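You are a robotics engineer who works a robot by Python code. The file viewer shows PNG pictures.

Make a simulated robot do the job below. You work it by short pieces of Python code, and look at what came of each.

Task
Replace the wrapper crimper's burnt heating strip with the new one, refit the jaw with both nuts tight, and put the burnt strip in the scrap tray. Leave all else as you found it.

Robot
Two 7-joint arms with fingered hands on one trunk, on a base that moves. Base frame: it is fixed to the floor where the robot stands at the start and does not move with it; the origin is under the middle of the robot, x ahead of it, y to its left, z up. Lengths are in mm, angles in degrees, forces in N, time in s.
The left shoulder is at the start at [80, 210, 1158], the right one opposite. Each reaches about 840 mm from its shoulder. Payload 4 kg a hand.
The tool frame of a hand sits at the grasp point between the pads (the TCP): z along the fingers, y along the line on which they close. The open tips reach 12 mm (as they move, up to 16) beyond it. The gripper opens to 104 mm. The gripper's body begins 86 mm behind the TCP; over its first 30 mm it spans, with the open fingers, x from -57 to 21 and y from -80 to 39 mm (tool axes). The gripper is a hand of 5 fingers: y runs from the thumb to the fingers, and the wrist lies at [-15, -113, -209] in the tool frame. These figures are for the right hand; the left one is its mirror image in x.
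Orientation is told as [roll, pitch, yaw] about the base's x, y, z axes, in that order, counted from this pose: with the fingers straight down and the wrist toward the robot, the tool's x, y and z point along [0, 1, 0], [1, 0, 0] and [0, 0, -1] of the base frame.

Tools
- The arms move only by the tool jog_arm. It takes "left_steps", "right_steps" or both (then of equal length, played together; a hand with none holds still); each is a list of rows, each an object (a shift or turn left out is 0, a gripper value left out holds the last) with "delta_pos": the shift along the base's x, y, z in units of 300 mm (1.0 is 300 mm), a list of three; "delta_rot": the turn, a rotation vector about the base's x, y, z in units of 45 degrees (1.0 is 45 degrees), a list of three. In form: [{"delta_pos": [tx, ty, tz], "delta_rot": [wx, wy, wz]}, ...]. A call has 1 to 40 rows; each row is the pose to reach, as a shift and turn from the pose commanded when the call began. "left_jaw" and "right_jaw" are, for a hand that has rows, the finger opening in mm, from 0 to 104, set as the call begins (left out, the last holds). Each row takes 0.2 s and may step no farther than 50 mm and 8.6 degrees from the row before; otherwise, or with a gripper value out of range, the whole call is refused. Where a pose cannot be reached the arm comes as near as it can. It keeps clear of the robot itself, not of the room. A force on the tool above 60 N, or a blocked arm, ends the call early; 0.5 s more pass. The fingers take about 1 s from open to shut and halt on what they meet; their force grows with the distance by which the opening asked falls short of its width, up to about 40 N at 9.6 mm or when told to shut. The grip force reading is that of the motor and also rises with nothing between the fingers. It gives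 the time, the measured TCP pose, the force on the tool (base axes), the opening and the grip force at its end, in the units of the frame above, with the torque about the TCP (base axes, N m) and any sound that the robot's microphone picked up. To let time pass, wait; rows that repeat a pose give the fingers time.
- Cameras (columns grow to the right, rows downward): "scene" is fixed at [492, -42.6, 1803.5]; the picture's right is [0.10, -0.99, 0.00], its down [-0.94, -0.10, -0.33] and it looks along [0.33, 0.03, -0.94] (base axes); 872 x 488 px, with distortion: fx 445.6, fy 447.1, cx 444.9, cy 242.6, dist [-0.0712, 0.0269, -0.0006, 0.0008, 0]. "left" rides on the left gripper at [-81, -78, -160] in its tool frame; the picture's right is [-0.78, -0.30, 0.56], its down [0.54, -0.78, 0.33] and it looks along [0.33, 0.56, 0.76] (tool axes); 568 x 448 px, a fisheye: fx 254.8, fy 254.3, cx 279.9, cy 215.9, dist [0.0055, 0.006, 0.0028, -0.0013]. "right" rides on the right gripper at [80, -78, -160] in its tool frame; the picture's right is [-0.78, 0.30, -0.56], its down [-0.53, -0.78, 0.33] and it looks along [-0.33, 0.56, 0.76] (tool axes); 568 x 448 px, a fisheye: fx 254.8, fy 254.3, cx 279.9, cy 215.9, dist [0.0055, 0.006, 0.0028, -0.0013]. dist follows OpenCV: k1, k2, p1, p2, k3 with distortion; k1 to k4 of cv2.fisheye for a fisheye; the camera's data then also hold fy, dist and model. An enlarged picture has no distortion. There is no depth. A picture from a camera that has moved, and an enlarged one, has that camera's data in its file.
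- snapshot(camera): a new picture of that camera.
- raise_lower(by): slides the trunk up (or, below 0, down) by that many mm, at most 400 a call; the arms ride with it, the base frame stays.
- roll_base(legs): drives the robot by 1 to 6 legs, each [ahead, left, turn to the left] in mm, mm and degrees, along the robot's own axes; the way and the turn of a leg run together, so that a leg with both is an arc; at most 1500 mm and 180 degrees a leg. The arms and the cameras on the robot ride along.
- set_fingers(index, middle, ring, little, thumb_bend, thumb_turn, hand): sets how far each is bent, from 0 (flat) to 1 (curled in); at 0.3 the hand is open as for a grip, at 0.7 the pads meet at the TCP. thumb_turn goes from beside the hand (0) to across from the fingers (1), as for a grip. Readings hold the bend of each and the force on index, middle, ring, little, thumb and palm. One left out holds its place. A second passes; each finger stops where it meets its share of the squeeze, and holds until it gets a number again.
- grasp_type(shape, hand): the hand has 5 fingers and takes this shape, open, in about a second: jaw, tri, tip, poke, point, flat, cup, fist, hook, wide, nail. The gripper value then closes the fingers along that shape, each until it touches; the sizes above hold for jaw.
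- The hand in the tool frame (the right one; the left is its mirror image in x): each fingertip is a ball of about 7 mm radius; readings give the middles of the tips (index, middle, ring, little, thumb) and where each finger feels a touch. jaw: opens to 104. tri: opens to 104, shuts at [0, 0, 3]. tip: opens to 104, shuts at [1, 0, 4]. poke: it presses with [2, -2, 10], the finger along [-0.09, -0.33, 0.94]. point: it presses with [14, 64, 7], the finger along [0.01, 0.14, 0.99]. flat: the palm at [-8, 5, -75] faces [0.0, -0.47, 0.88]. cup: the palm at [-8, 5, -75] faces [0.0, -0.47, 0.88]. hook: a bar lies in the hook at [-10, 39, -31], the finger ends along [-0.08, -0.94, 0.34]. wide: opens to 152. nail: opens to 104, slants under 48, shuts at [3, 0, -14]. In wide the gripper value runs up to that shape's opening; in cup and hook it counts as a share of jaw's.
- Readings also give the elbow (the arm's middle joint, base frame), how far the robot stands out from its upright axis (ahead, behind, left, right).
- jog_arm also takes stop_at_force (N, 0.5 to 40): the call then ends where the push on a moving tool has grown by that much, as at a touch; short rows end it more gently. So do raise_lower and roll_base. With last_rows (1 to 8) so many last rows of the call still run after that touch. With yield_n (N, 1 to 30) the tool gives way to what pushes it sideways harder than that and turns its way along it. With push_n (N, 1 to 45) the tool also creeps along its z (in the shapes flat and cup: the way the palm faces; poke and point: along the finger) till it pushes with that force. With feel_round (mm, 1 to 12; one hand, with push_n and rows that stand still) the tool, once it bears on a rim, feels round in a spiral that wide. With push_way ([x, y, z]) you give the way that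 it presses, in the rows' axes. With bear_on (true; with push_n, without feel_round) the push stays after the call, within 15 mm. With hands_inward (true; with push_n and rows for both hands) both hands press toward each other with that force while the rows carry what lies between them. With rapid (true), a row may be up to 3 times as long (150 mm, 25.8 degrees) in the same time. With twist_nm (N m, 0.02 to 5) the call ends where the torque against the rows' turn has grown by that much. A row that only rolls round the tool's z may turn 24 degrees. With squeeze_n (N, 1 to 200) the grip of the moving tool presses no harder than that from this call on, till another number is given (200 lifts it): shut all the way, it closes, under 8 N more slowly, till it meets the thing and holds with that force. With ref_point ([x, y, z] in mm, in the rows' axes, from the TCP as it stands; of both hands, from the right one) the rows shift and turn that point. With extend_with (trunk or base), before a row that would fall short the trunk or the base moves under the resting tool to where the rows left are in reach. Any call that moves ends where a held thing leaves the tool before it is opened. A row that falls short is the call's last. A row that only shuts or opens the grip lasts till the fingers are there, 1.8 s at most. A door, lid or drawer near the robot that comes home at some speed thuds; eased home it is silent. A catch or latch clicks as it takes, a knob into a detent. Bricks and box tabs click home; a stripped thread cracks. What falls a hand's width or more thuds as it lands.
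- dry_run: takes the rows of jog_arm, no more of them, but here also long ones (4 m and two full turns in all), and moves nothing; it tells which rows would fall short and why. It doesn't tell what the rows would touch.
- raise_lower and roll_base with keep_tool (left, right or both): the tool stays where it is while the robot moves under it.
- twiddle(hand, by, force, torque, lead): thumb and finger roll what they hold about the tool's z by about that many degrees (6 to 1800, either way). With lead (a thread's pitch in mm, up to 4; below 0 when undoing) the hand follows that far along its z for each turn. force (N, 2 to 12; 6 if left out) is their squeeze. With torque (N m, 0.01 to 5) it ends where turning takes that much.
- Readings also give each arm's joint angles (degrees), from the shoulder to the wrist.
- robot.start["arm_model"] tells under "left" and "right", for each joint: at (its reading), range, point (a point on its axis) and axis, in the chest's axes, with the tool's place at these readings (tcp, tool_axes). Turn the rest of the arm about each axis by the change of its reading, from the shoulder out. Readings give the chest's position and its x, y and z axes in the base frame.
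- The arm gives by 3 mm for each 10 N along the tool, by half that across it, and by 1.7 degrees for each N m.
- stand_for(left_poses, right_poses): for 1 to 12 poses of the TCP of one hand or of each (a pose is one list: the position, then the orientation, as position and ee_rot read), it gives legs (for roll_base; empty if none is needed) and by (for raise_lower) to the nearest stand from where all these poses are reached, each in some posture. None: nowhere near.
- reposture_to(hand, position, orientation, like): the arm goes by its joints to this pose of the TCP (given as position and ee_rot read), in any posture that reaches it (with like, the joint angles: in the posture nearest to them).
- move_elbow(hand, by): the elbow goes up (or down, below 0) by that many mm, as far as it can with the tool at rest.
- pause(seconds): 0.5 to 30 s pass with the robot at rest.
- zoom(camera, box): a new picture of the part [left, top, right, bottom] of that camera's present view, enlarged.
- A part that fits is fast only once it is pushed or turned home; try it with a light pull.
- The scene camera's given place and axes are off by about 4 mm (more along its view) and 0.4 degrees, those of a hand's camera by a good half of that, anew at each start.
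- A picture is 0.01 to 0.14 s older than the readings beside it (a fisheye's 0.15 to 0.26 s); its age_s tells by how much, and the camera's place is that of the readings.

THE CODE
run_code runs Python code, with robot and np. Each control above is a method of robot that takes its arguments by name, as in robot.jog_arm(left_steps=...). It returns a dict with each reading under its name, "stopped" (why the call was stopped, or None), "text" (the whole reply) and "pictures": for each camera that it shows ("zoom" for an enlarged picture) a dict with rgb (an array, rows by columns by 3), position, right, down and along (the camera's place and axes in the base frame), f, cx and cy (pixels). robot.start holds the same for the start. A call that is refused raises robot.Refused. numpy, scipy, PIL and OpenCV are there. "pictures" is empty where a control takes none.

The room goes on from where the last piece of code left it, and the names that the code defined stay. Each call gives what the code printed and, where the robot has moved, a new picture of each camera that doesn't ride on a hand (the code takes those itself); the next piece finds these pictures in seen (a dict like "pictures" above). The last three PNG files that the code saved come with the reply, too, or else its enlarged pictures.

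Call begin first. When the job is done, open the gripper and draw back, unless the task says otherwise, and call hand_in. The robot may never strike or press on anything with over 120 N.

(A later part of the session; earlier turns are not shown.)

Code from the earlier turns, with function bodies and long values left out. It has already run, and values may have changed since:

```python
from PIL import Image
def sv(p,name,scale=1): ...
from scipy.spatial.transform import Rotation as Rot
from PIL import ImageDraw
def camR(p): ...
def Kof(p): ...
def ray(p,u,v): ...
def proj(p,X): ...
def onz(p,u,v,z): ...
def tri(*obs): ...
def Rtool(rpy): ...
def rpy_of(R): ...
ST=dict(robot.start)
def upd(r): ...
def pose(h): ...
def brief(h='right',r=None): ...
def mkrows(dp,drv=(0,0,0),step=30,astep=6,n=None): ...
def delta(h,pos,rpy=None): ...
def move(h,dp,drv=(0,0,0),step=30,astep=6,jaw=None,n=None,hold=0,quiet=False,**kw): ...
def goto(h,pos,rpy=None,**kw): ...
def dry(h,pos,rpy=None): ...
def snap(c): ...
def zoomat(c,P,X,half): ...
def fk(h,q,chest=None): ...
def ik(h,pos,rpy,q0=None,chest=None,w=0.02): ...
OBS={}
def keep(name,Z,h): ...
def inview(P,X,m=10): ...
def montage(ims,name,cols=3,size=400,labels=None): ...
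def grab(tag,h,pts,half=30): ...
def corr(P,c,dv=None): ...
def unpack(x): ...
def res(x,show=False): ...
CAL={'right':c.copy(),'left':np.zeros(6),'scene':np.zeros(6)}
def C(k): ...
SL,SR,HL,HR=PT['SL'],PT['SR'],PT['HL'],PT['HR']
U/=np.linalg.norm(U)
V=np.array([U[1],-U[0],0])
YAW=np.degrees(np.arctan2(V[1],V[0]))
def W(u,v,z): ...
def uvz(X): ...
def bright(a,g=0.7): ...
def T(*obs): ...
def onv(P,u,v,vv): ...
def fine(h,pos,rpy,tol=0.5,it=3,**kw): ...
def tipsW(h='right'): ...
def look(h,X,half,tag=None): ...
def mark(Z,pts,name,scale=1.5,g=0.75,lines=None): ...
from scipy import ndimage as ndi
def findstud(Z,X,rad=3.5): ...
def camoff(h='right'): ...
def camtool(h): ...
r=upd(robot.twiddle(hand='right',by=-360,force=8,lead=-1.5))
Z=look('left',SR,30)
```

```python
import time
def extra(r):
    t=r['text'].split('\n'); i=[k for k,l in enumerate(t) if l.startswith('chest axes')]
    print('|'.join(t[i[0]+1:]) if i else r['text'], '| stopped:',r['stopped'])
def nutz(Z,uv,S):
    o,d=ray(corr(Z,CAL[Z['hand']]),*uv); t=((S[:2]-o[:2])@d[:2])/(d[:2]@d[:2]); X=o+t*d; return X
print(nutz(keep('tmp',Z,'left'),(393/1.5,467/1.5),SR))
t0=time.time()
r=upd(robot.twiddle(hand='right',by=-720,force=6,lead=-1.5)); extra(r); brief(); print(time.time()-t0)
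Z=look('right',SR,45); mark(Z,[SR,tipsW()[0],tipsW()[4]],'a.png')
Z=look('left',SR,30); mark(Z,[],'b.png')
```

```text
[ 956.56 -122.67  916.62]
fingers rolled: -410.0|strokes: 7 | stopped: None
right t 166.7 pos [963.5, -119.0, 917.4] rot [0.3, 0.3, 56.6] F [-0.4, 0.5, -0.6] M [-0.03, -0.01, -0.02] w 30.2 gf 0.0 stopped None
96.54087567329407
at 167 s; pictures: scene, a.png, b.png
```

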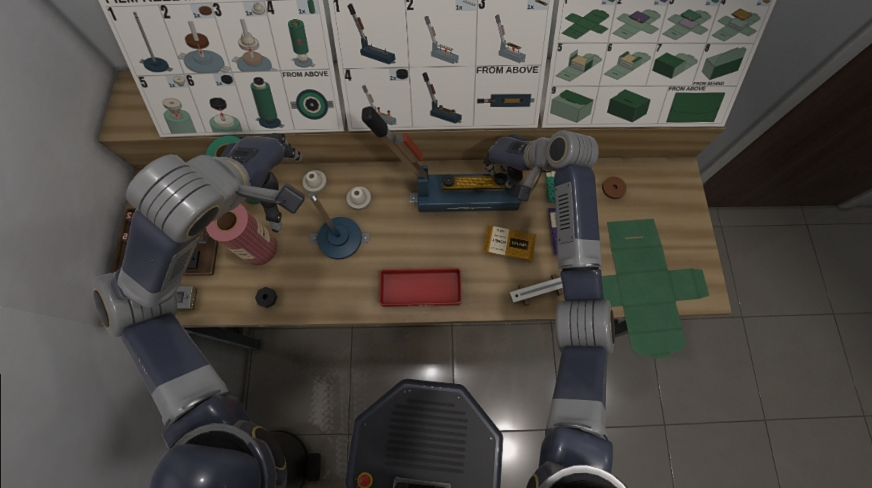

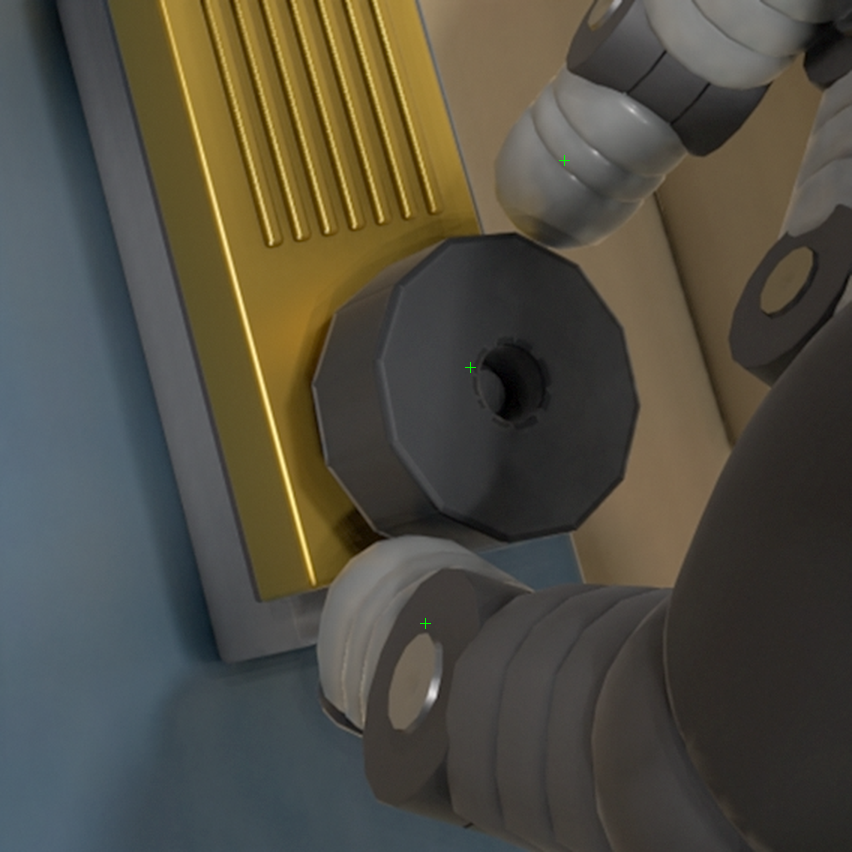

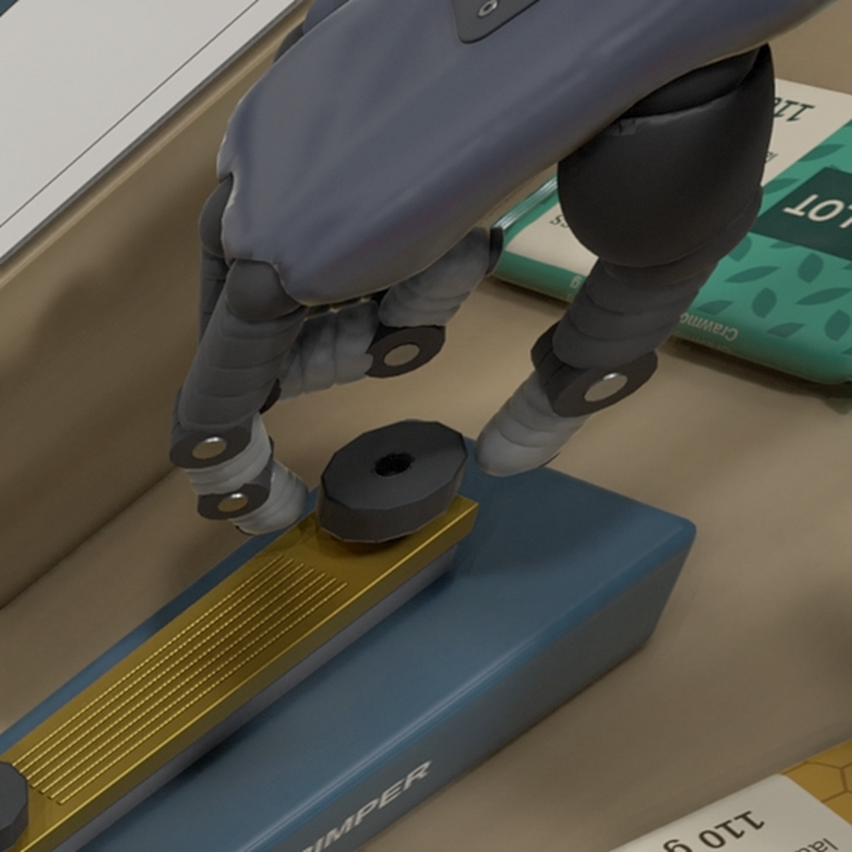

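```python
ZL=OBS['tmp']
# left camera is at rest: align by the left stud / jaw corner
def lz(Z,uv): return nutz(Z,uv,SR)
print(r['text'][-300:])
a=OBS['L1']; print('L1 nutR hole',onv(C('L1'),514/1.5,362/1.5,0),'jaw corner',onv(C('L1'),577/1.5,386/1.5,-13))
print('now hole',onv(corr(ZL,CAL['left']),393/1.5,464/1.5,0),'jaw corner',onv(corr(ZL,CAL['left']),477/1.5,502/1.5,-13))
print('prev hole',onv(corr(ZL,CAL['left']),393/1.5,467/1.5,0))
P=snap('left'); Z=keep('L2',zoomat('left',P,W(60,0,930),45),'left'); mark(Z,[SL,SR],'a.png')
Z=look('right',W(100,0,940),70,'R8'); mark(Z,[SL,SR],'b.png')
mark(OBS['V6'],[SL,SR],'c.png',scale=2)
```

```text
, -264.6, 1049.9]
trunk travel left (down, up): [-570.0, 270.0]
robot x, y, heading: [285.4, 5.2, -0.1]
stands out: [742.0, 270.0, 504.0, 331.0]
chest position: [290.3, 1.6, 1195.3]
chest axes: [[1.0, 0.0015, -0.0032], [-0.0015, 1.0, -0.0005], [0.0032, 0.0005, 1.0]]
fingers rolled: -410.0
strokes: 7
L1 nutR hole [ 961.76 -127.19  910.31] jaw corner [ 950.57 -142.1   891.83]
now hole [ 961.84 -127.79  909.34] jaw corner [ 950.57 -142.14  889.76]
prev hole [ 961.87 -128.01  908.09]
at 167 s; pictures: a.png, b.png, c.png
```

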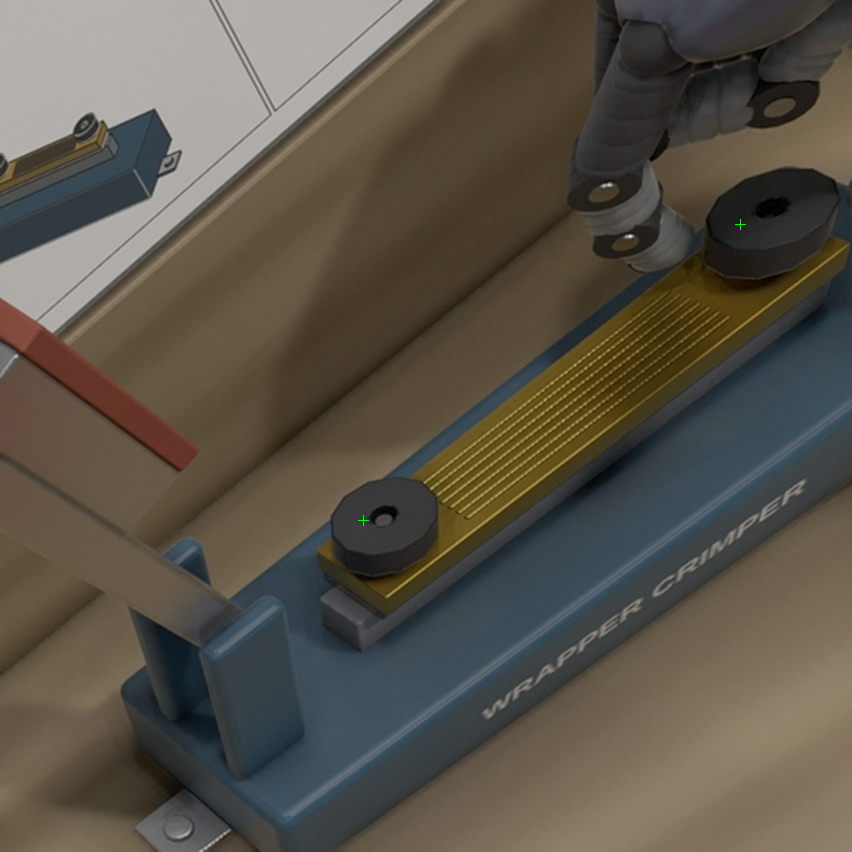

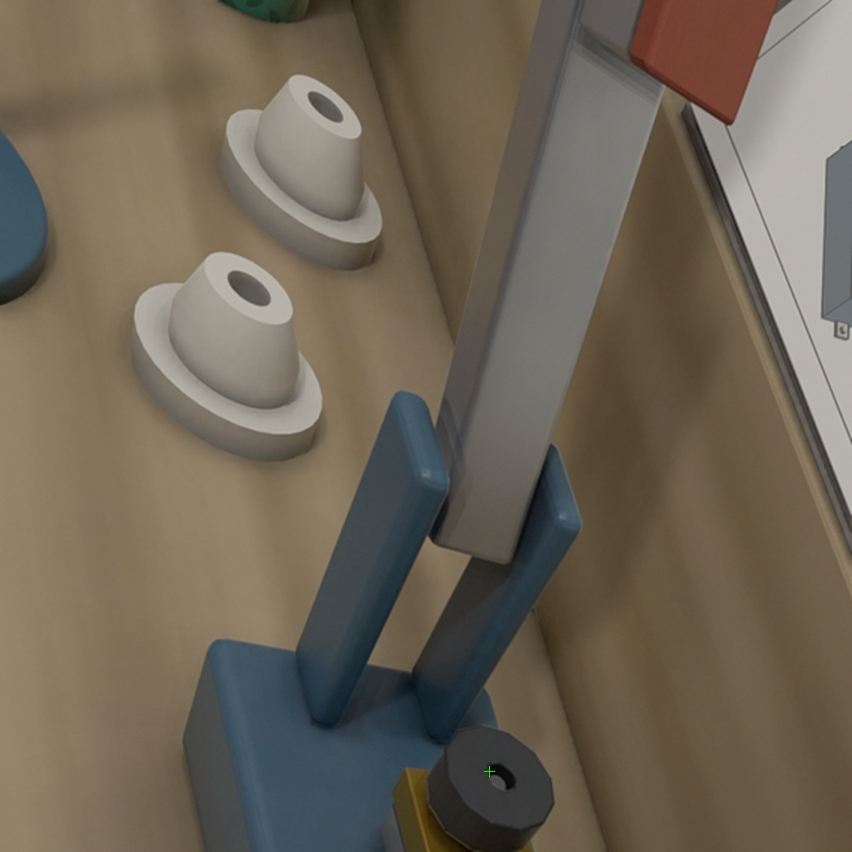

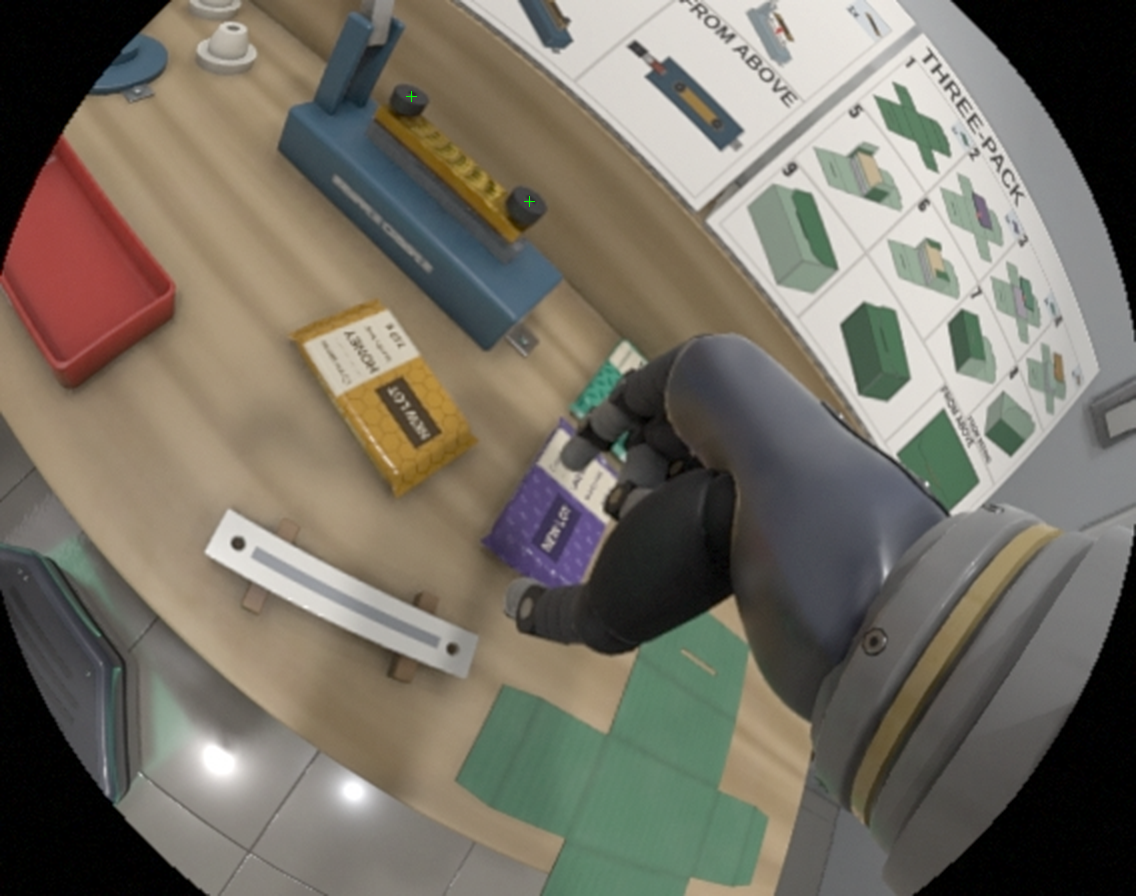

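```python
for nm,obs in {'front plate top inner':[('R1',22/1.5,165/1.5),('R8',435/1.5,485/1.5)],'rear plate top inner':[('R1',113/1.5,100/1.5),('R8',570/1.5,522/1.5)],'front plate foot':[('R1',66/1.5,395/1.5),('R8',326/1.5,722/1.5)],'pad low rear':[('V2',217/1.5,133/1.5),('R8',730/1.5,124/1.5)],'pad low front':[('V2',198/1.5,148/1.5),('R8',645/1.5,70/1.5)]}.items():
    X,e=T(*obs); print(nm,uvz(X),e)
print('lever top',uvz([937,133,1161]),'pad top',uvz([940,74,1090]),'card',uvz([1089,-194,950]))
goto('right',[SR[0]+0.5,SR[1],914.5],[0,0,-5],astep=12,jaw=38) if False else None
dp,drv=delta('right',[SR[0]+0.8,SR[1],915],[0,0,-5])
move('right',dp,drv,astep=7,jaw=38,hold=1)
t0=time.time()
r=upd(robot.twiddle(hand='right',by=-720,force=7,lead=-1.25)); extra(r); brief(); print(time.time()-t0)
Z=look('right',SR,45); mark(Z,[SR,tipsW()[0],tipsW()[4]],'a.png')
Z=look('left',SR,30); mark(Z,[],'b.png')
```

```text
front plate top inner [109.46  -9.72 936.02] [0.19 0.19]
rear plate top inner [107.33  20.59 938.27] [0.84 0.84]
front plate foot [109.66 -10.5  856.88] [0.88 0.88]
pad low rear [ 112.92   11.41 1011.91] [0.91 0.91]
pad low front [ 113.26   -5.66 1011.38] [1. 1.]
lever top [ 194.66    8.51 1161.  ] pad top [ 135.76    3.99 1090.  ] card [-149.01  117.71  950.  ]
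right t 168.9 pos [961.5, -118.9, 914.1] rot [0.1, -0.1, -4.9] F [-0.9, 0.3, 0.3] M [-0.01, 0.0, -0.02] w 36.8 gf 0.1 stopped None
fingers rolled: -420.0|strokes: 7 | stopped: None
right t 235.9 pos [964.1, -117.9, 917.8] rot [-0.1, 0.0, 55.1] F [-1.0, 0.2, 0.3] M [0.03, 0.0, -0.02] w 30.3 gf 0.0 stopped None
76.2406759262085
at 236 s; pictures: scene, a.png, b.png
```

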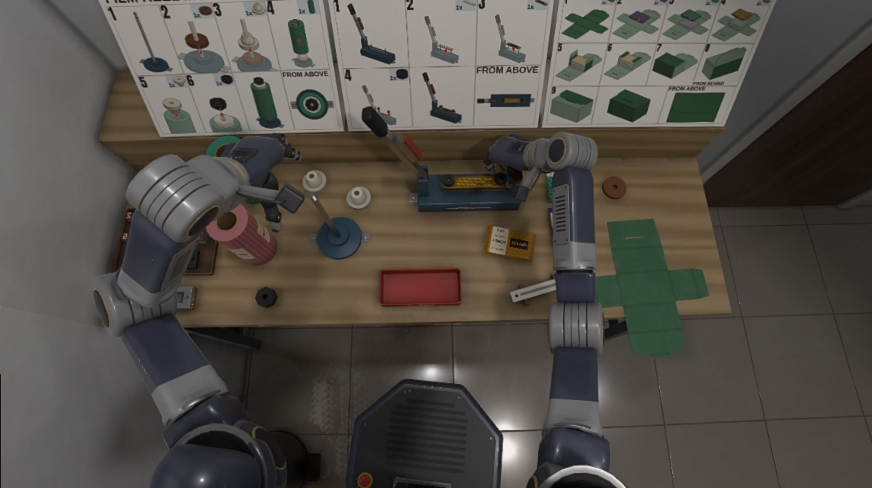

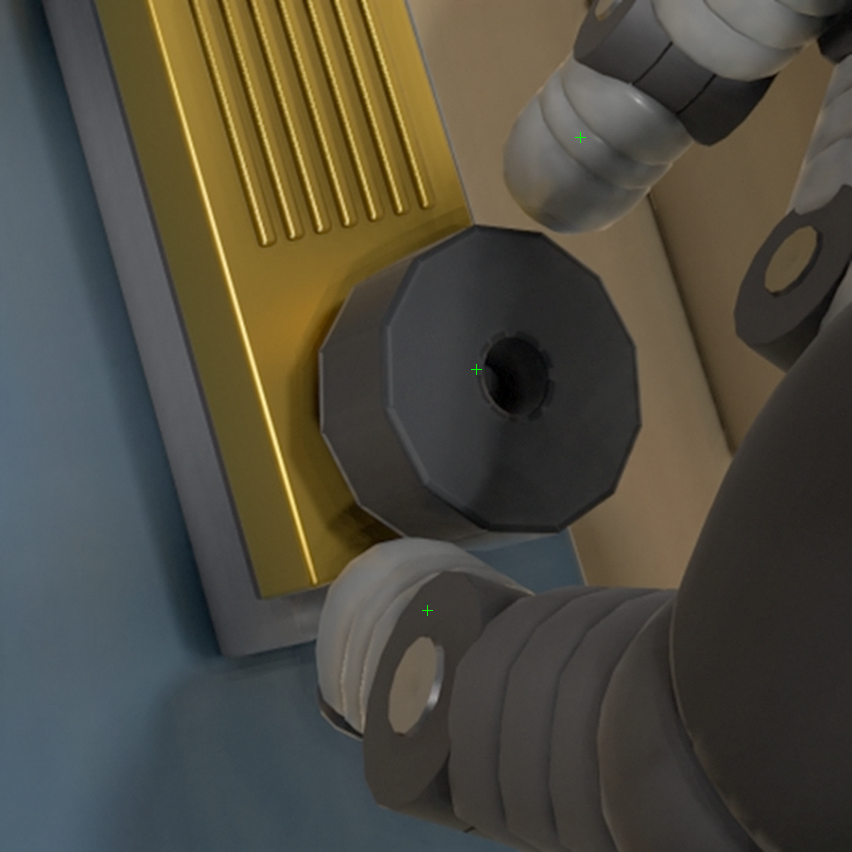

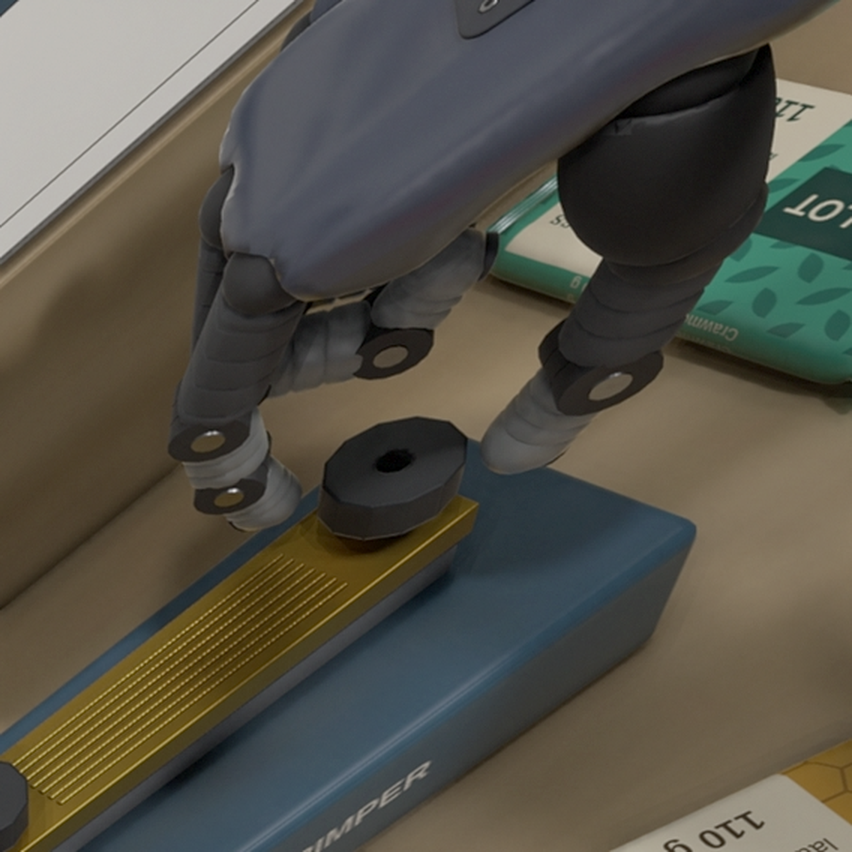

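```python
ims=[]
zc=916.3
for i in range(3):
    dp,drv=delta('right',[SR[0]+0.8,SR[1],zc],[0,0,-5])
    move('right',dp,drv,astep=7,jaw=38,hold=1,quiet=True)
    r=upd(robot.twiddle(hand='right',by=-420,force=7,lead=-1.25)); extra(r); brief()
    Z=look('left',SR,30); ims.append(bright(Z['rgb']))
    zc+=1.3
    if r['stopped'] or r['right_grip_force']>1: break
montage(ims,'b.png',cols=3,size=568)
Z=look('right',SR,45); mark(Z,[SR,tipsW()[0],tipsW()[4]],'a.png')
```

```text
fingers rolled: -360.0|strokes: 6|stopped: it has come off its thread and is still held | stopped: it has come off its thread and is still held
right t 294.0 pos [963.7, -119.2, 923.9] rot [0.3, -0.3, 55.3] F [-0.6, -0.3, 0.2] M [-0.01, -0.02, -0.02] w 20.8 gf 6.9 stopped it has come off its thread and is still held
at 294 s; pictures: scene, b.png, a.png
```

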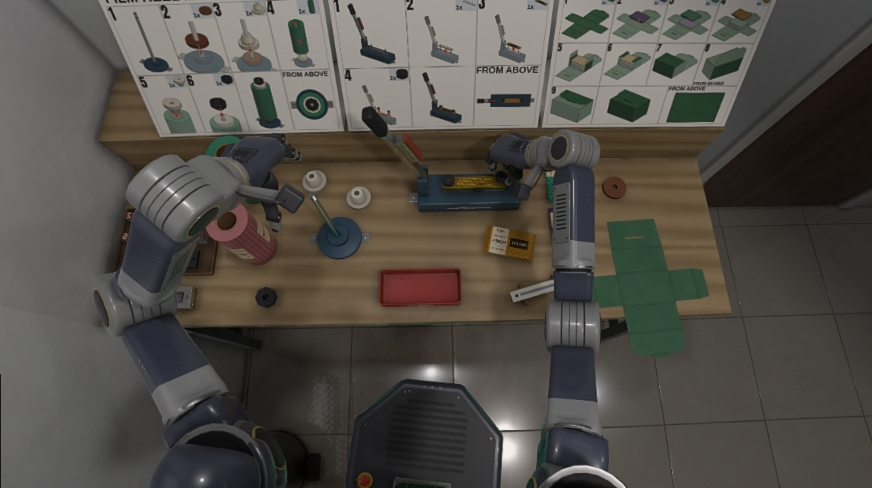

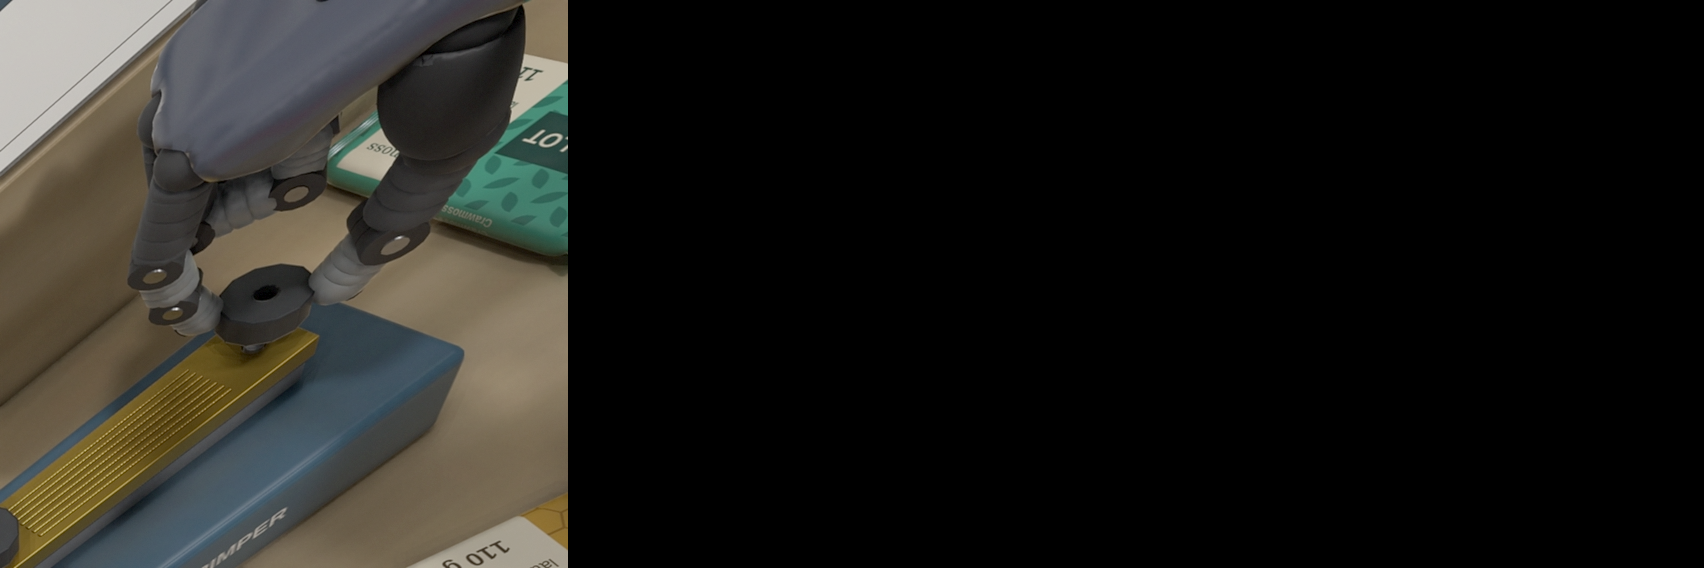

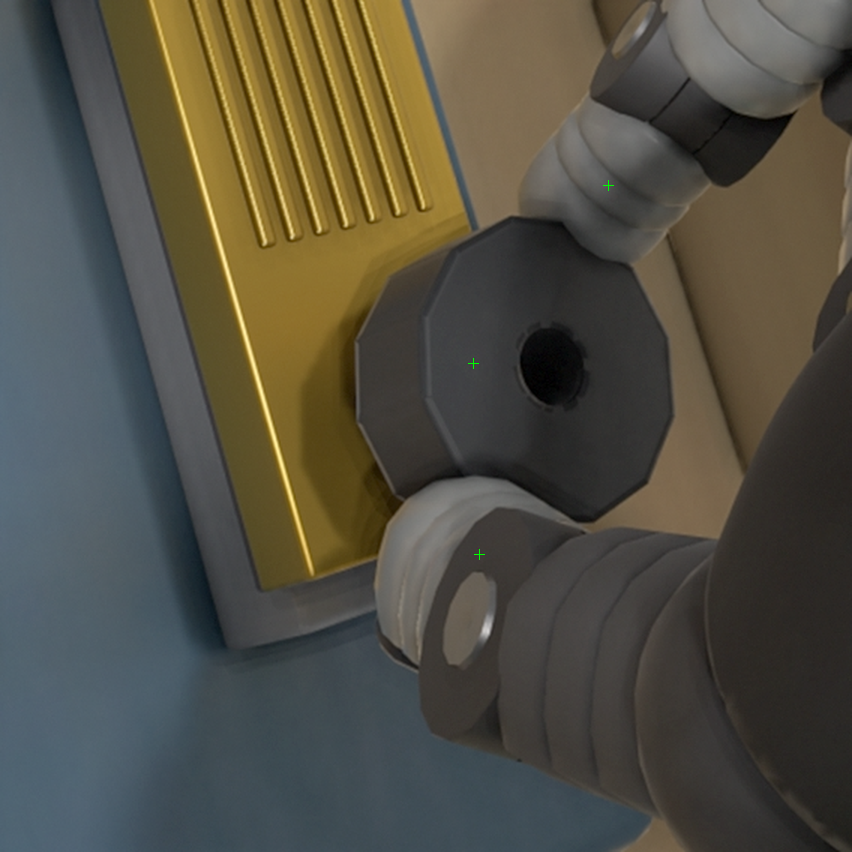

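```python
move('right',[0,0,20],step=3,stop_at_force=4)
Z=look('left',SR+[0,0,10],30); mark(Z,[],'b.png')
Z=look('right',SR+[0,0,15],50); mark(Z,[SR,tipsW()[0],tipsW()[4]],'a.png')
print(ST['right_fingertips'],ST['right_finger forces'])
```

```text
right t 295.9 pos [965.4, -119.7, 942.7] rot [0.4, -0.1, 55.4] F [0.4, 0.4, 0.1] M [-0.06, -0.02, -0.03] w 25.1 gf 39.8 stopped None
[[-1.5, 24.5, 4.1], [-9.7, -2.1, -58.3], [-24.6, -4.2, -65.1], [-36.8, -6.3, -69.4], [3.6, -7.8, -0.4]] [30.1, 0.1, 0.1, 0.0, 30.0, 0.0]
at 296 s; pictures: scene, b.png, a.png
```

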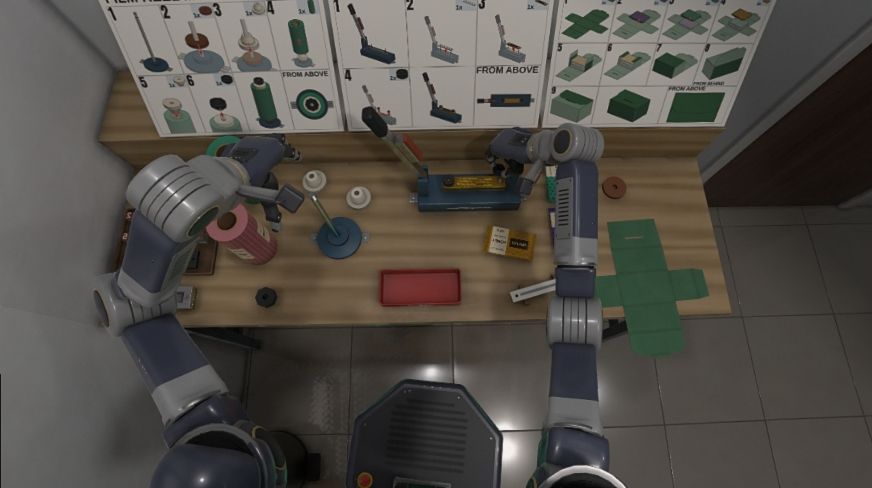

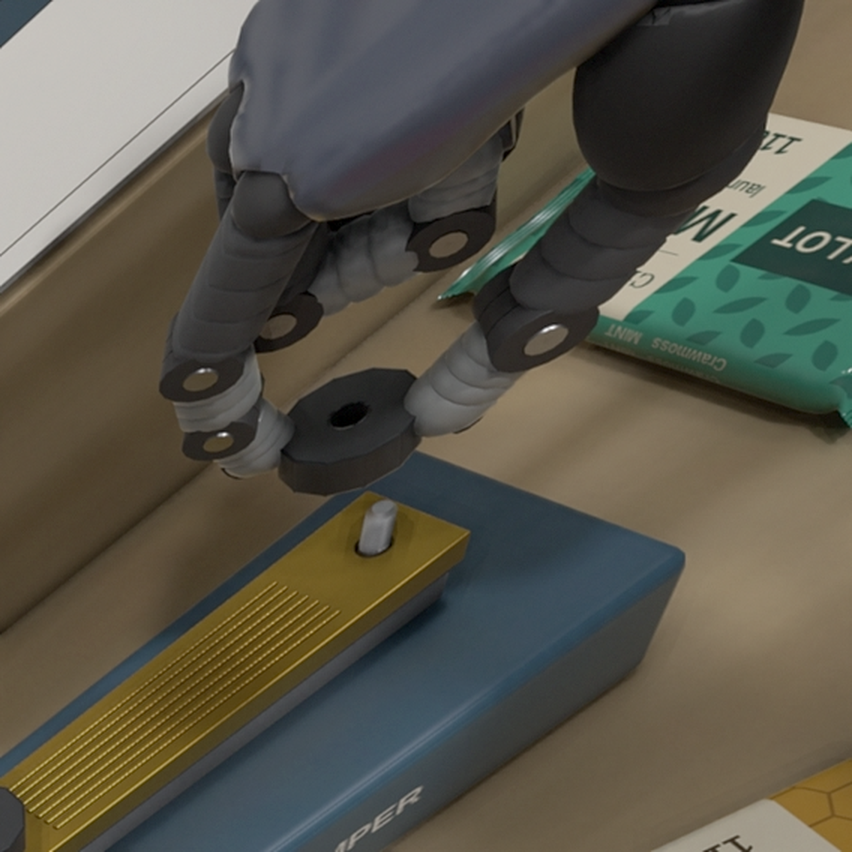

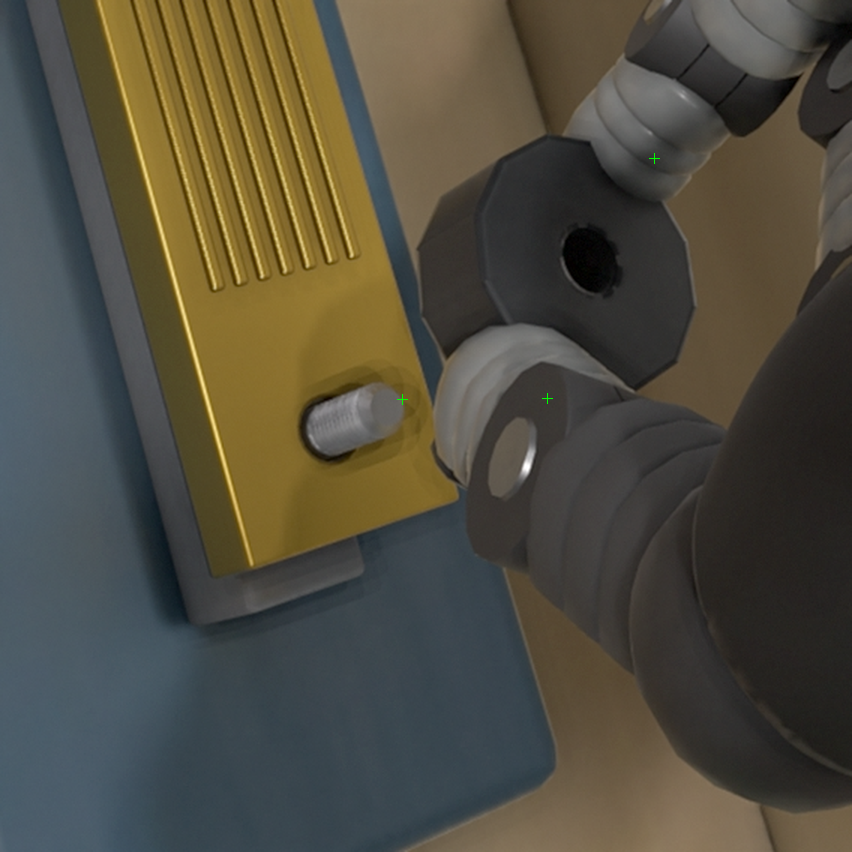

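```python
move('right',[0,0,0],n=1,hold=4,squeeze_n=12)
Z=look('left',SR+[0,0,10],30); mark(Z,[],'b.png')
Z=look('right',SR+[0,0,15],50,'N1'); mark(Z,[SR,tipsW()[0],tipsW()[4]],'a.png')
print(ST['right_fingertips'],ST['right_finger forces'])
print([l for l in r['text'].split('\n') if 'touch' in l or 'right_' in l])
```

```text
right t 297.4 pos [964.9, -119.7, 942.8] rot [0.4, -0.1, 55.4] F [0.4, 1.0, -0.4] M [0.01, -0.01, 0.01] w 20.5 gf 12.2 stopped None
[[0.3, 14.9, 3.3], [-9.0, -2.0, -58.5], [-25.0, -4.2, -66.5], [-36.6, -5.5, -70.6], [-0.7, -20.1, 3.1]] [12.1, 0.0, 0.0, 0.0, 11.9, 0.0]
['right_position: [963.7, -119.2, 923.9]', 'right_ee_rot: [0.3, -0.3, 55.3]', 'right_force: [-0.6, -0.3, 0.2]', 'right_moment: [-0.01, -0.02, -0.02]', 'right_gripper_width: 20.8', 'right_grip_force: 6.9', 'right_shape: tip', 'right_bend: [0.61, 1.0, 1.0, 1.0, 0.61, 1.0]', 'right_finger forces: [6.2, 0.0, 0.0, 0.1, 5.9, 0.1]', 'right_fingertips: [[-0.1, 17.1, 3.6], [-9.0, -3.3, -57.9], [-25.1, -5.2, -65.2], [-36.8, -6.3, -69.4], [-0.1, -19.5, 3.6]]', 'right_touch: [[-0.2, 13.2, 4.3], -, -, -, [-1.3, -14.5, 3.6]]', 'right_joint angles: [7.4, 63.3, -16.4, 42.2, 43.9, -80.0, -50.2]', 'right_elbow: [625.0, -246.1, 1040.9]']
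at 297 s; pictures: scene, b.png, a.png
```

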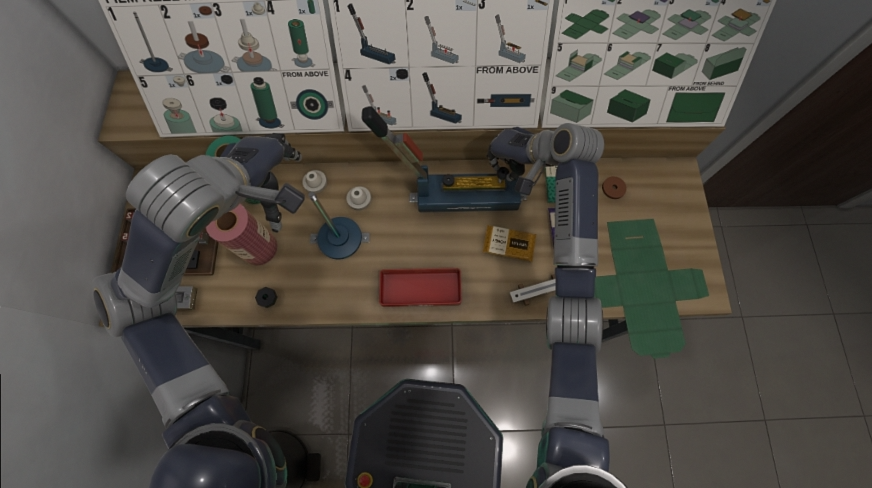

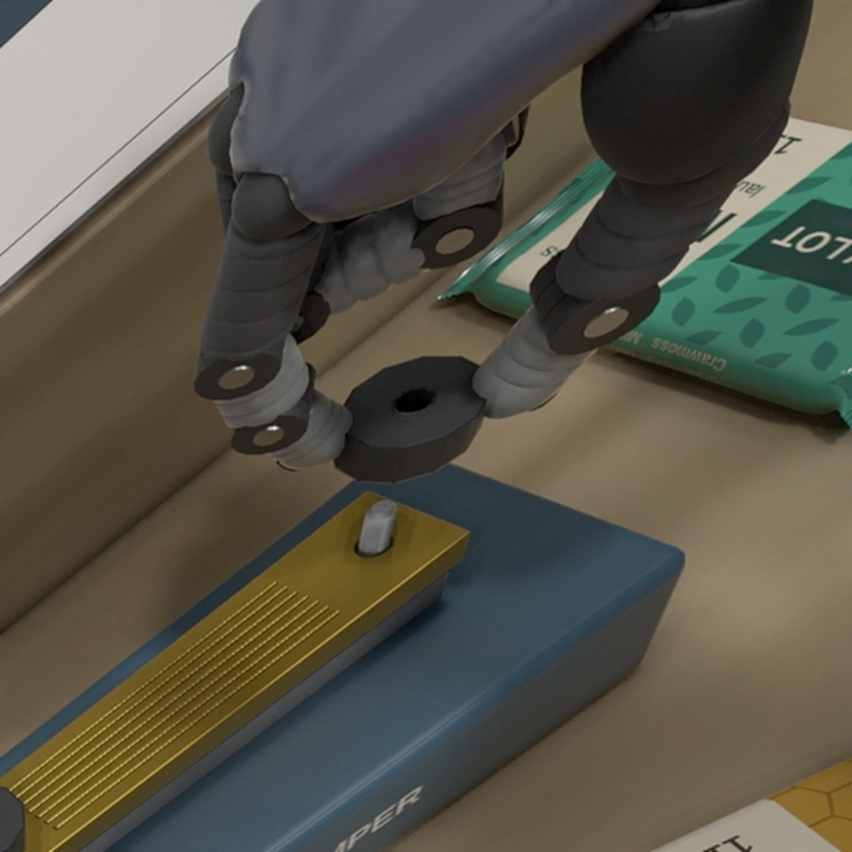

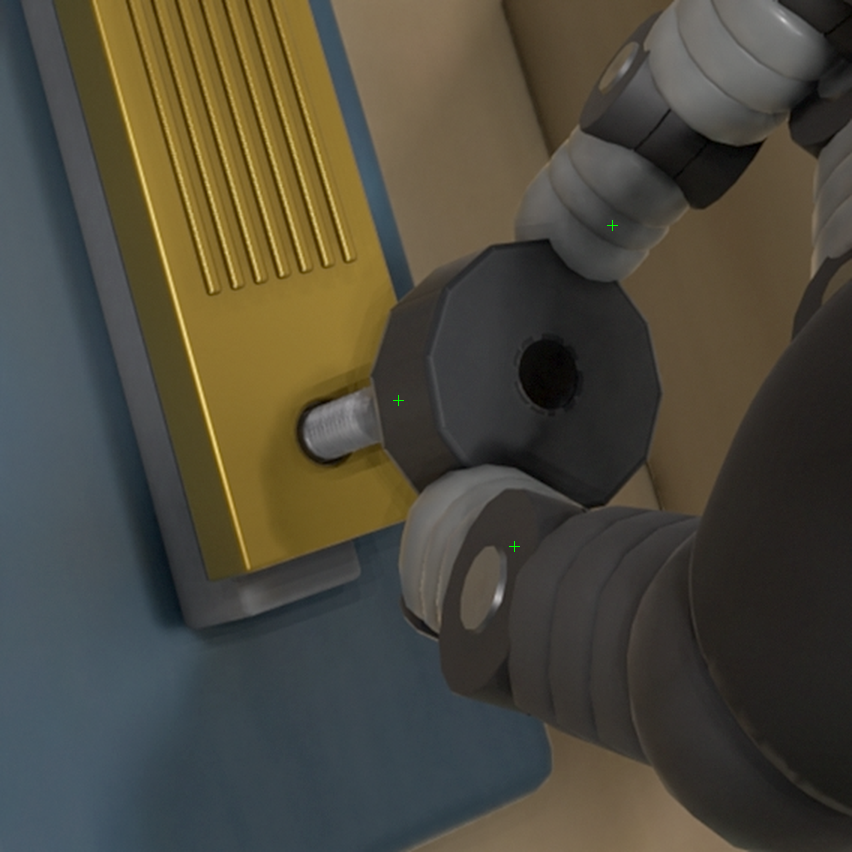

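```python
move('right',[0,0,8],step=8,quiet=True)
goto('right',[900,-85,945],[0,0,30],step=12,astep=4)
goto('right',[848,-62,900],[0,0,YAW],step=12,astep=4)
goto('right',[848,-62,850],[0,0,YAW],step=12,hold=1)
Z=look('right',pose('right')[0]-[0,0,10],60); mark(Z,[tipsW()[0],tipsW()[4]],'a.png')
Z=look('left',pose('right')[0]-[0,0,10],40); mark(Z,[],'b.png')
```

```text
right t 299.8 pos [900.5, -83.4, 944.2] rot [-0.2, -0.2, 30.3] F [-0.1, 1.1, -2.0] M [0.01, 0.0, -0.01] w 19.4 gf 11.5 stopped None
right t 301.4 pos [846.5, -62.3, 901.7] rot [-0.1, 0.1, 7.2] F [0.4, 0.4, -0.3] M [0.02, -0.01, -0.01] w 19.4 gf 12.1 stopped None
right t 302.8 pos [847.3, -61.6, 848.7] rot [-0.1, 0.1, 7.3] F [0.6, -0.5, -0.4] M [0.02, 0.0, 0.01] w 19.7 gf 12.3 stopped None
at 303 s; pictures: scene, a.png, b.png
```

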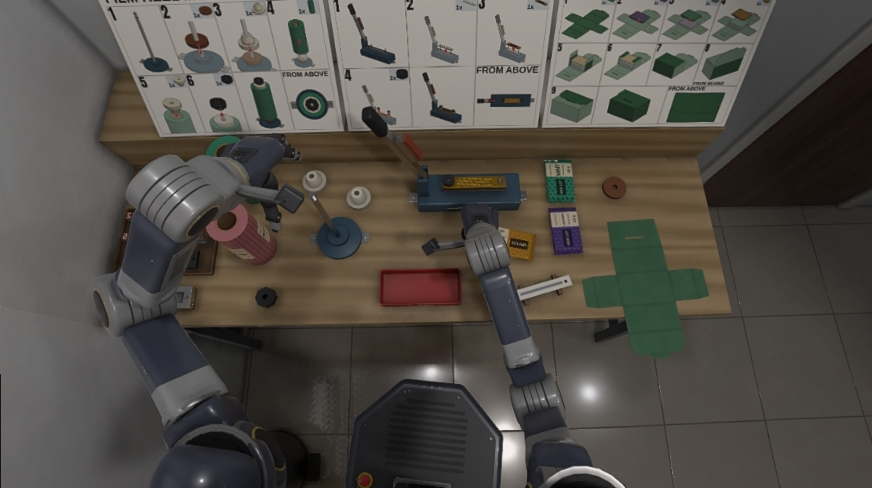

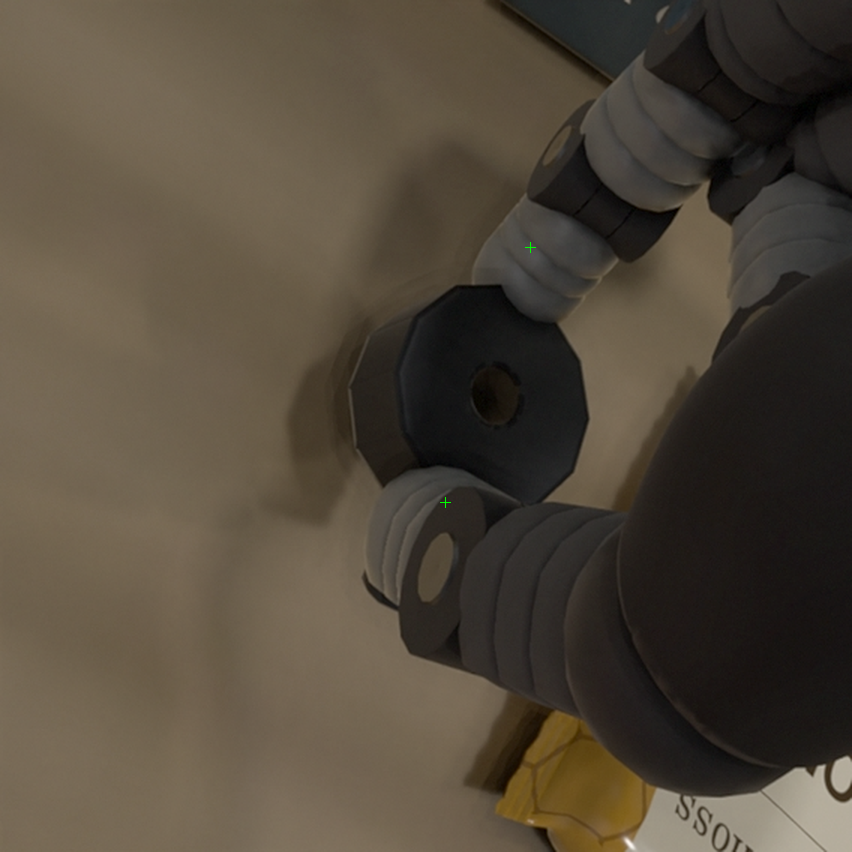

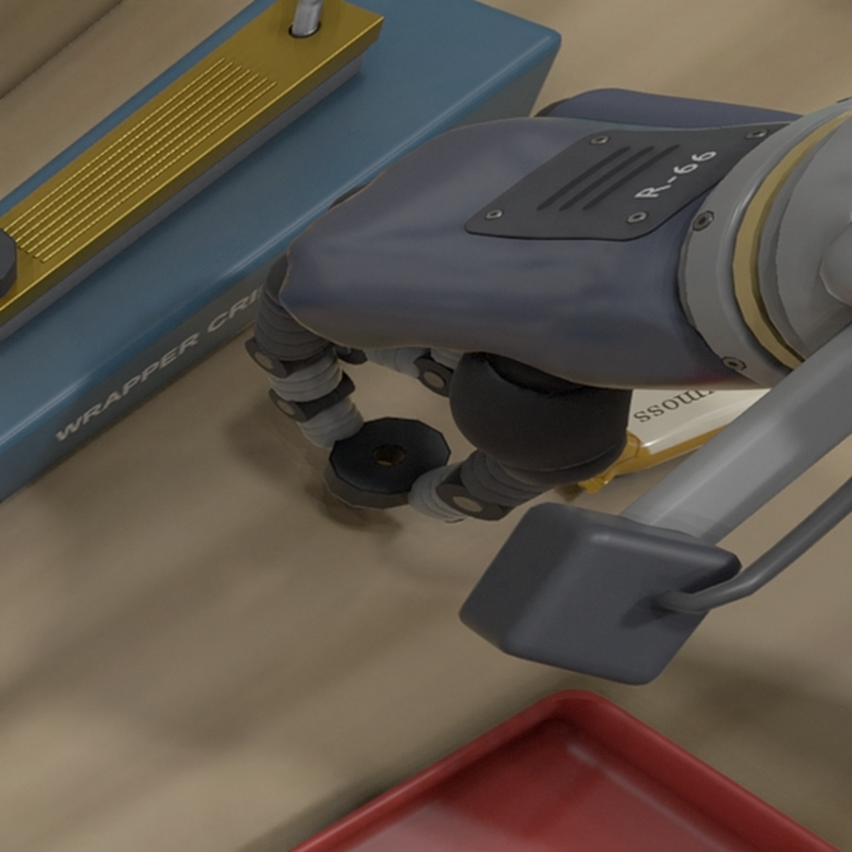

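```python
r=move('right',[0,0,-22],step=1.5,stop_at_force=2.0)
print(r['stopped'])
if r['stopped']:
    r=upd(robot.pause(seconds=0.5)); print(r['right_mean force'],r['right_position'])
Z=look('right',pose('right')[0]-[0,0,10],60); mark(Z,[tipsW()[0],tipsW()[4]],'a.png')
Z=look('left',pose('right')[0]-[0,0,10],40); mark(Z,[],'b.png')
```

```text
right t 305.5 pos [849.0, -62.5, 838.1] rot [-0.1, 0.1, 7.3] F [0.6, -0.5, 0.8] M [0.02, 0.01, -0.02] w 19.7 gf 12.3 stopped stopped in row 11 (right hand): the force on the tool changed by as much as was asked; the commanded pose now lies on the row's line, as far along as the tool got
stopped in row 11 (right hand): the force on the tool changed by as much as was asked; the commanded pose now lies on the row's line, as far along as the tool got
[-0.04, 0.12, 0.55] [848.9, -62.5, 838.1]
at 306 s; pictures: scene, a.png, b.png
```

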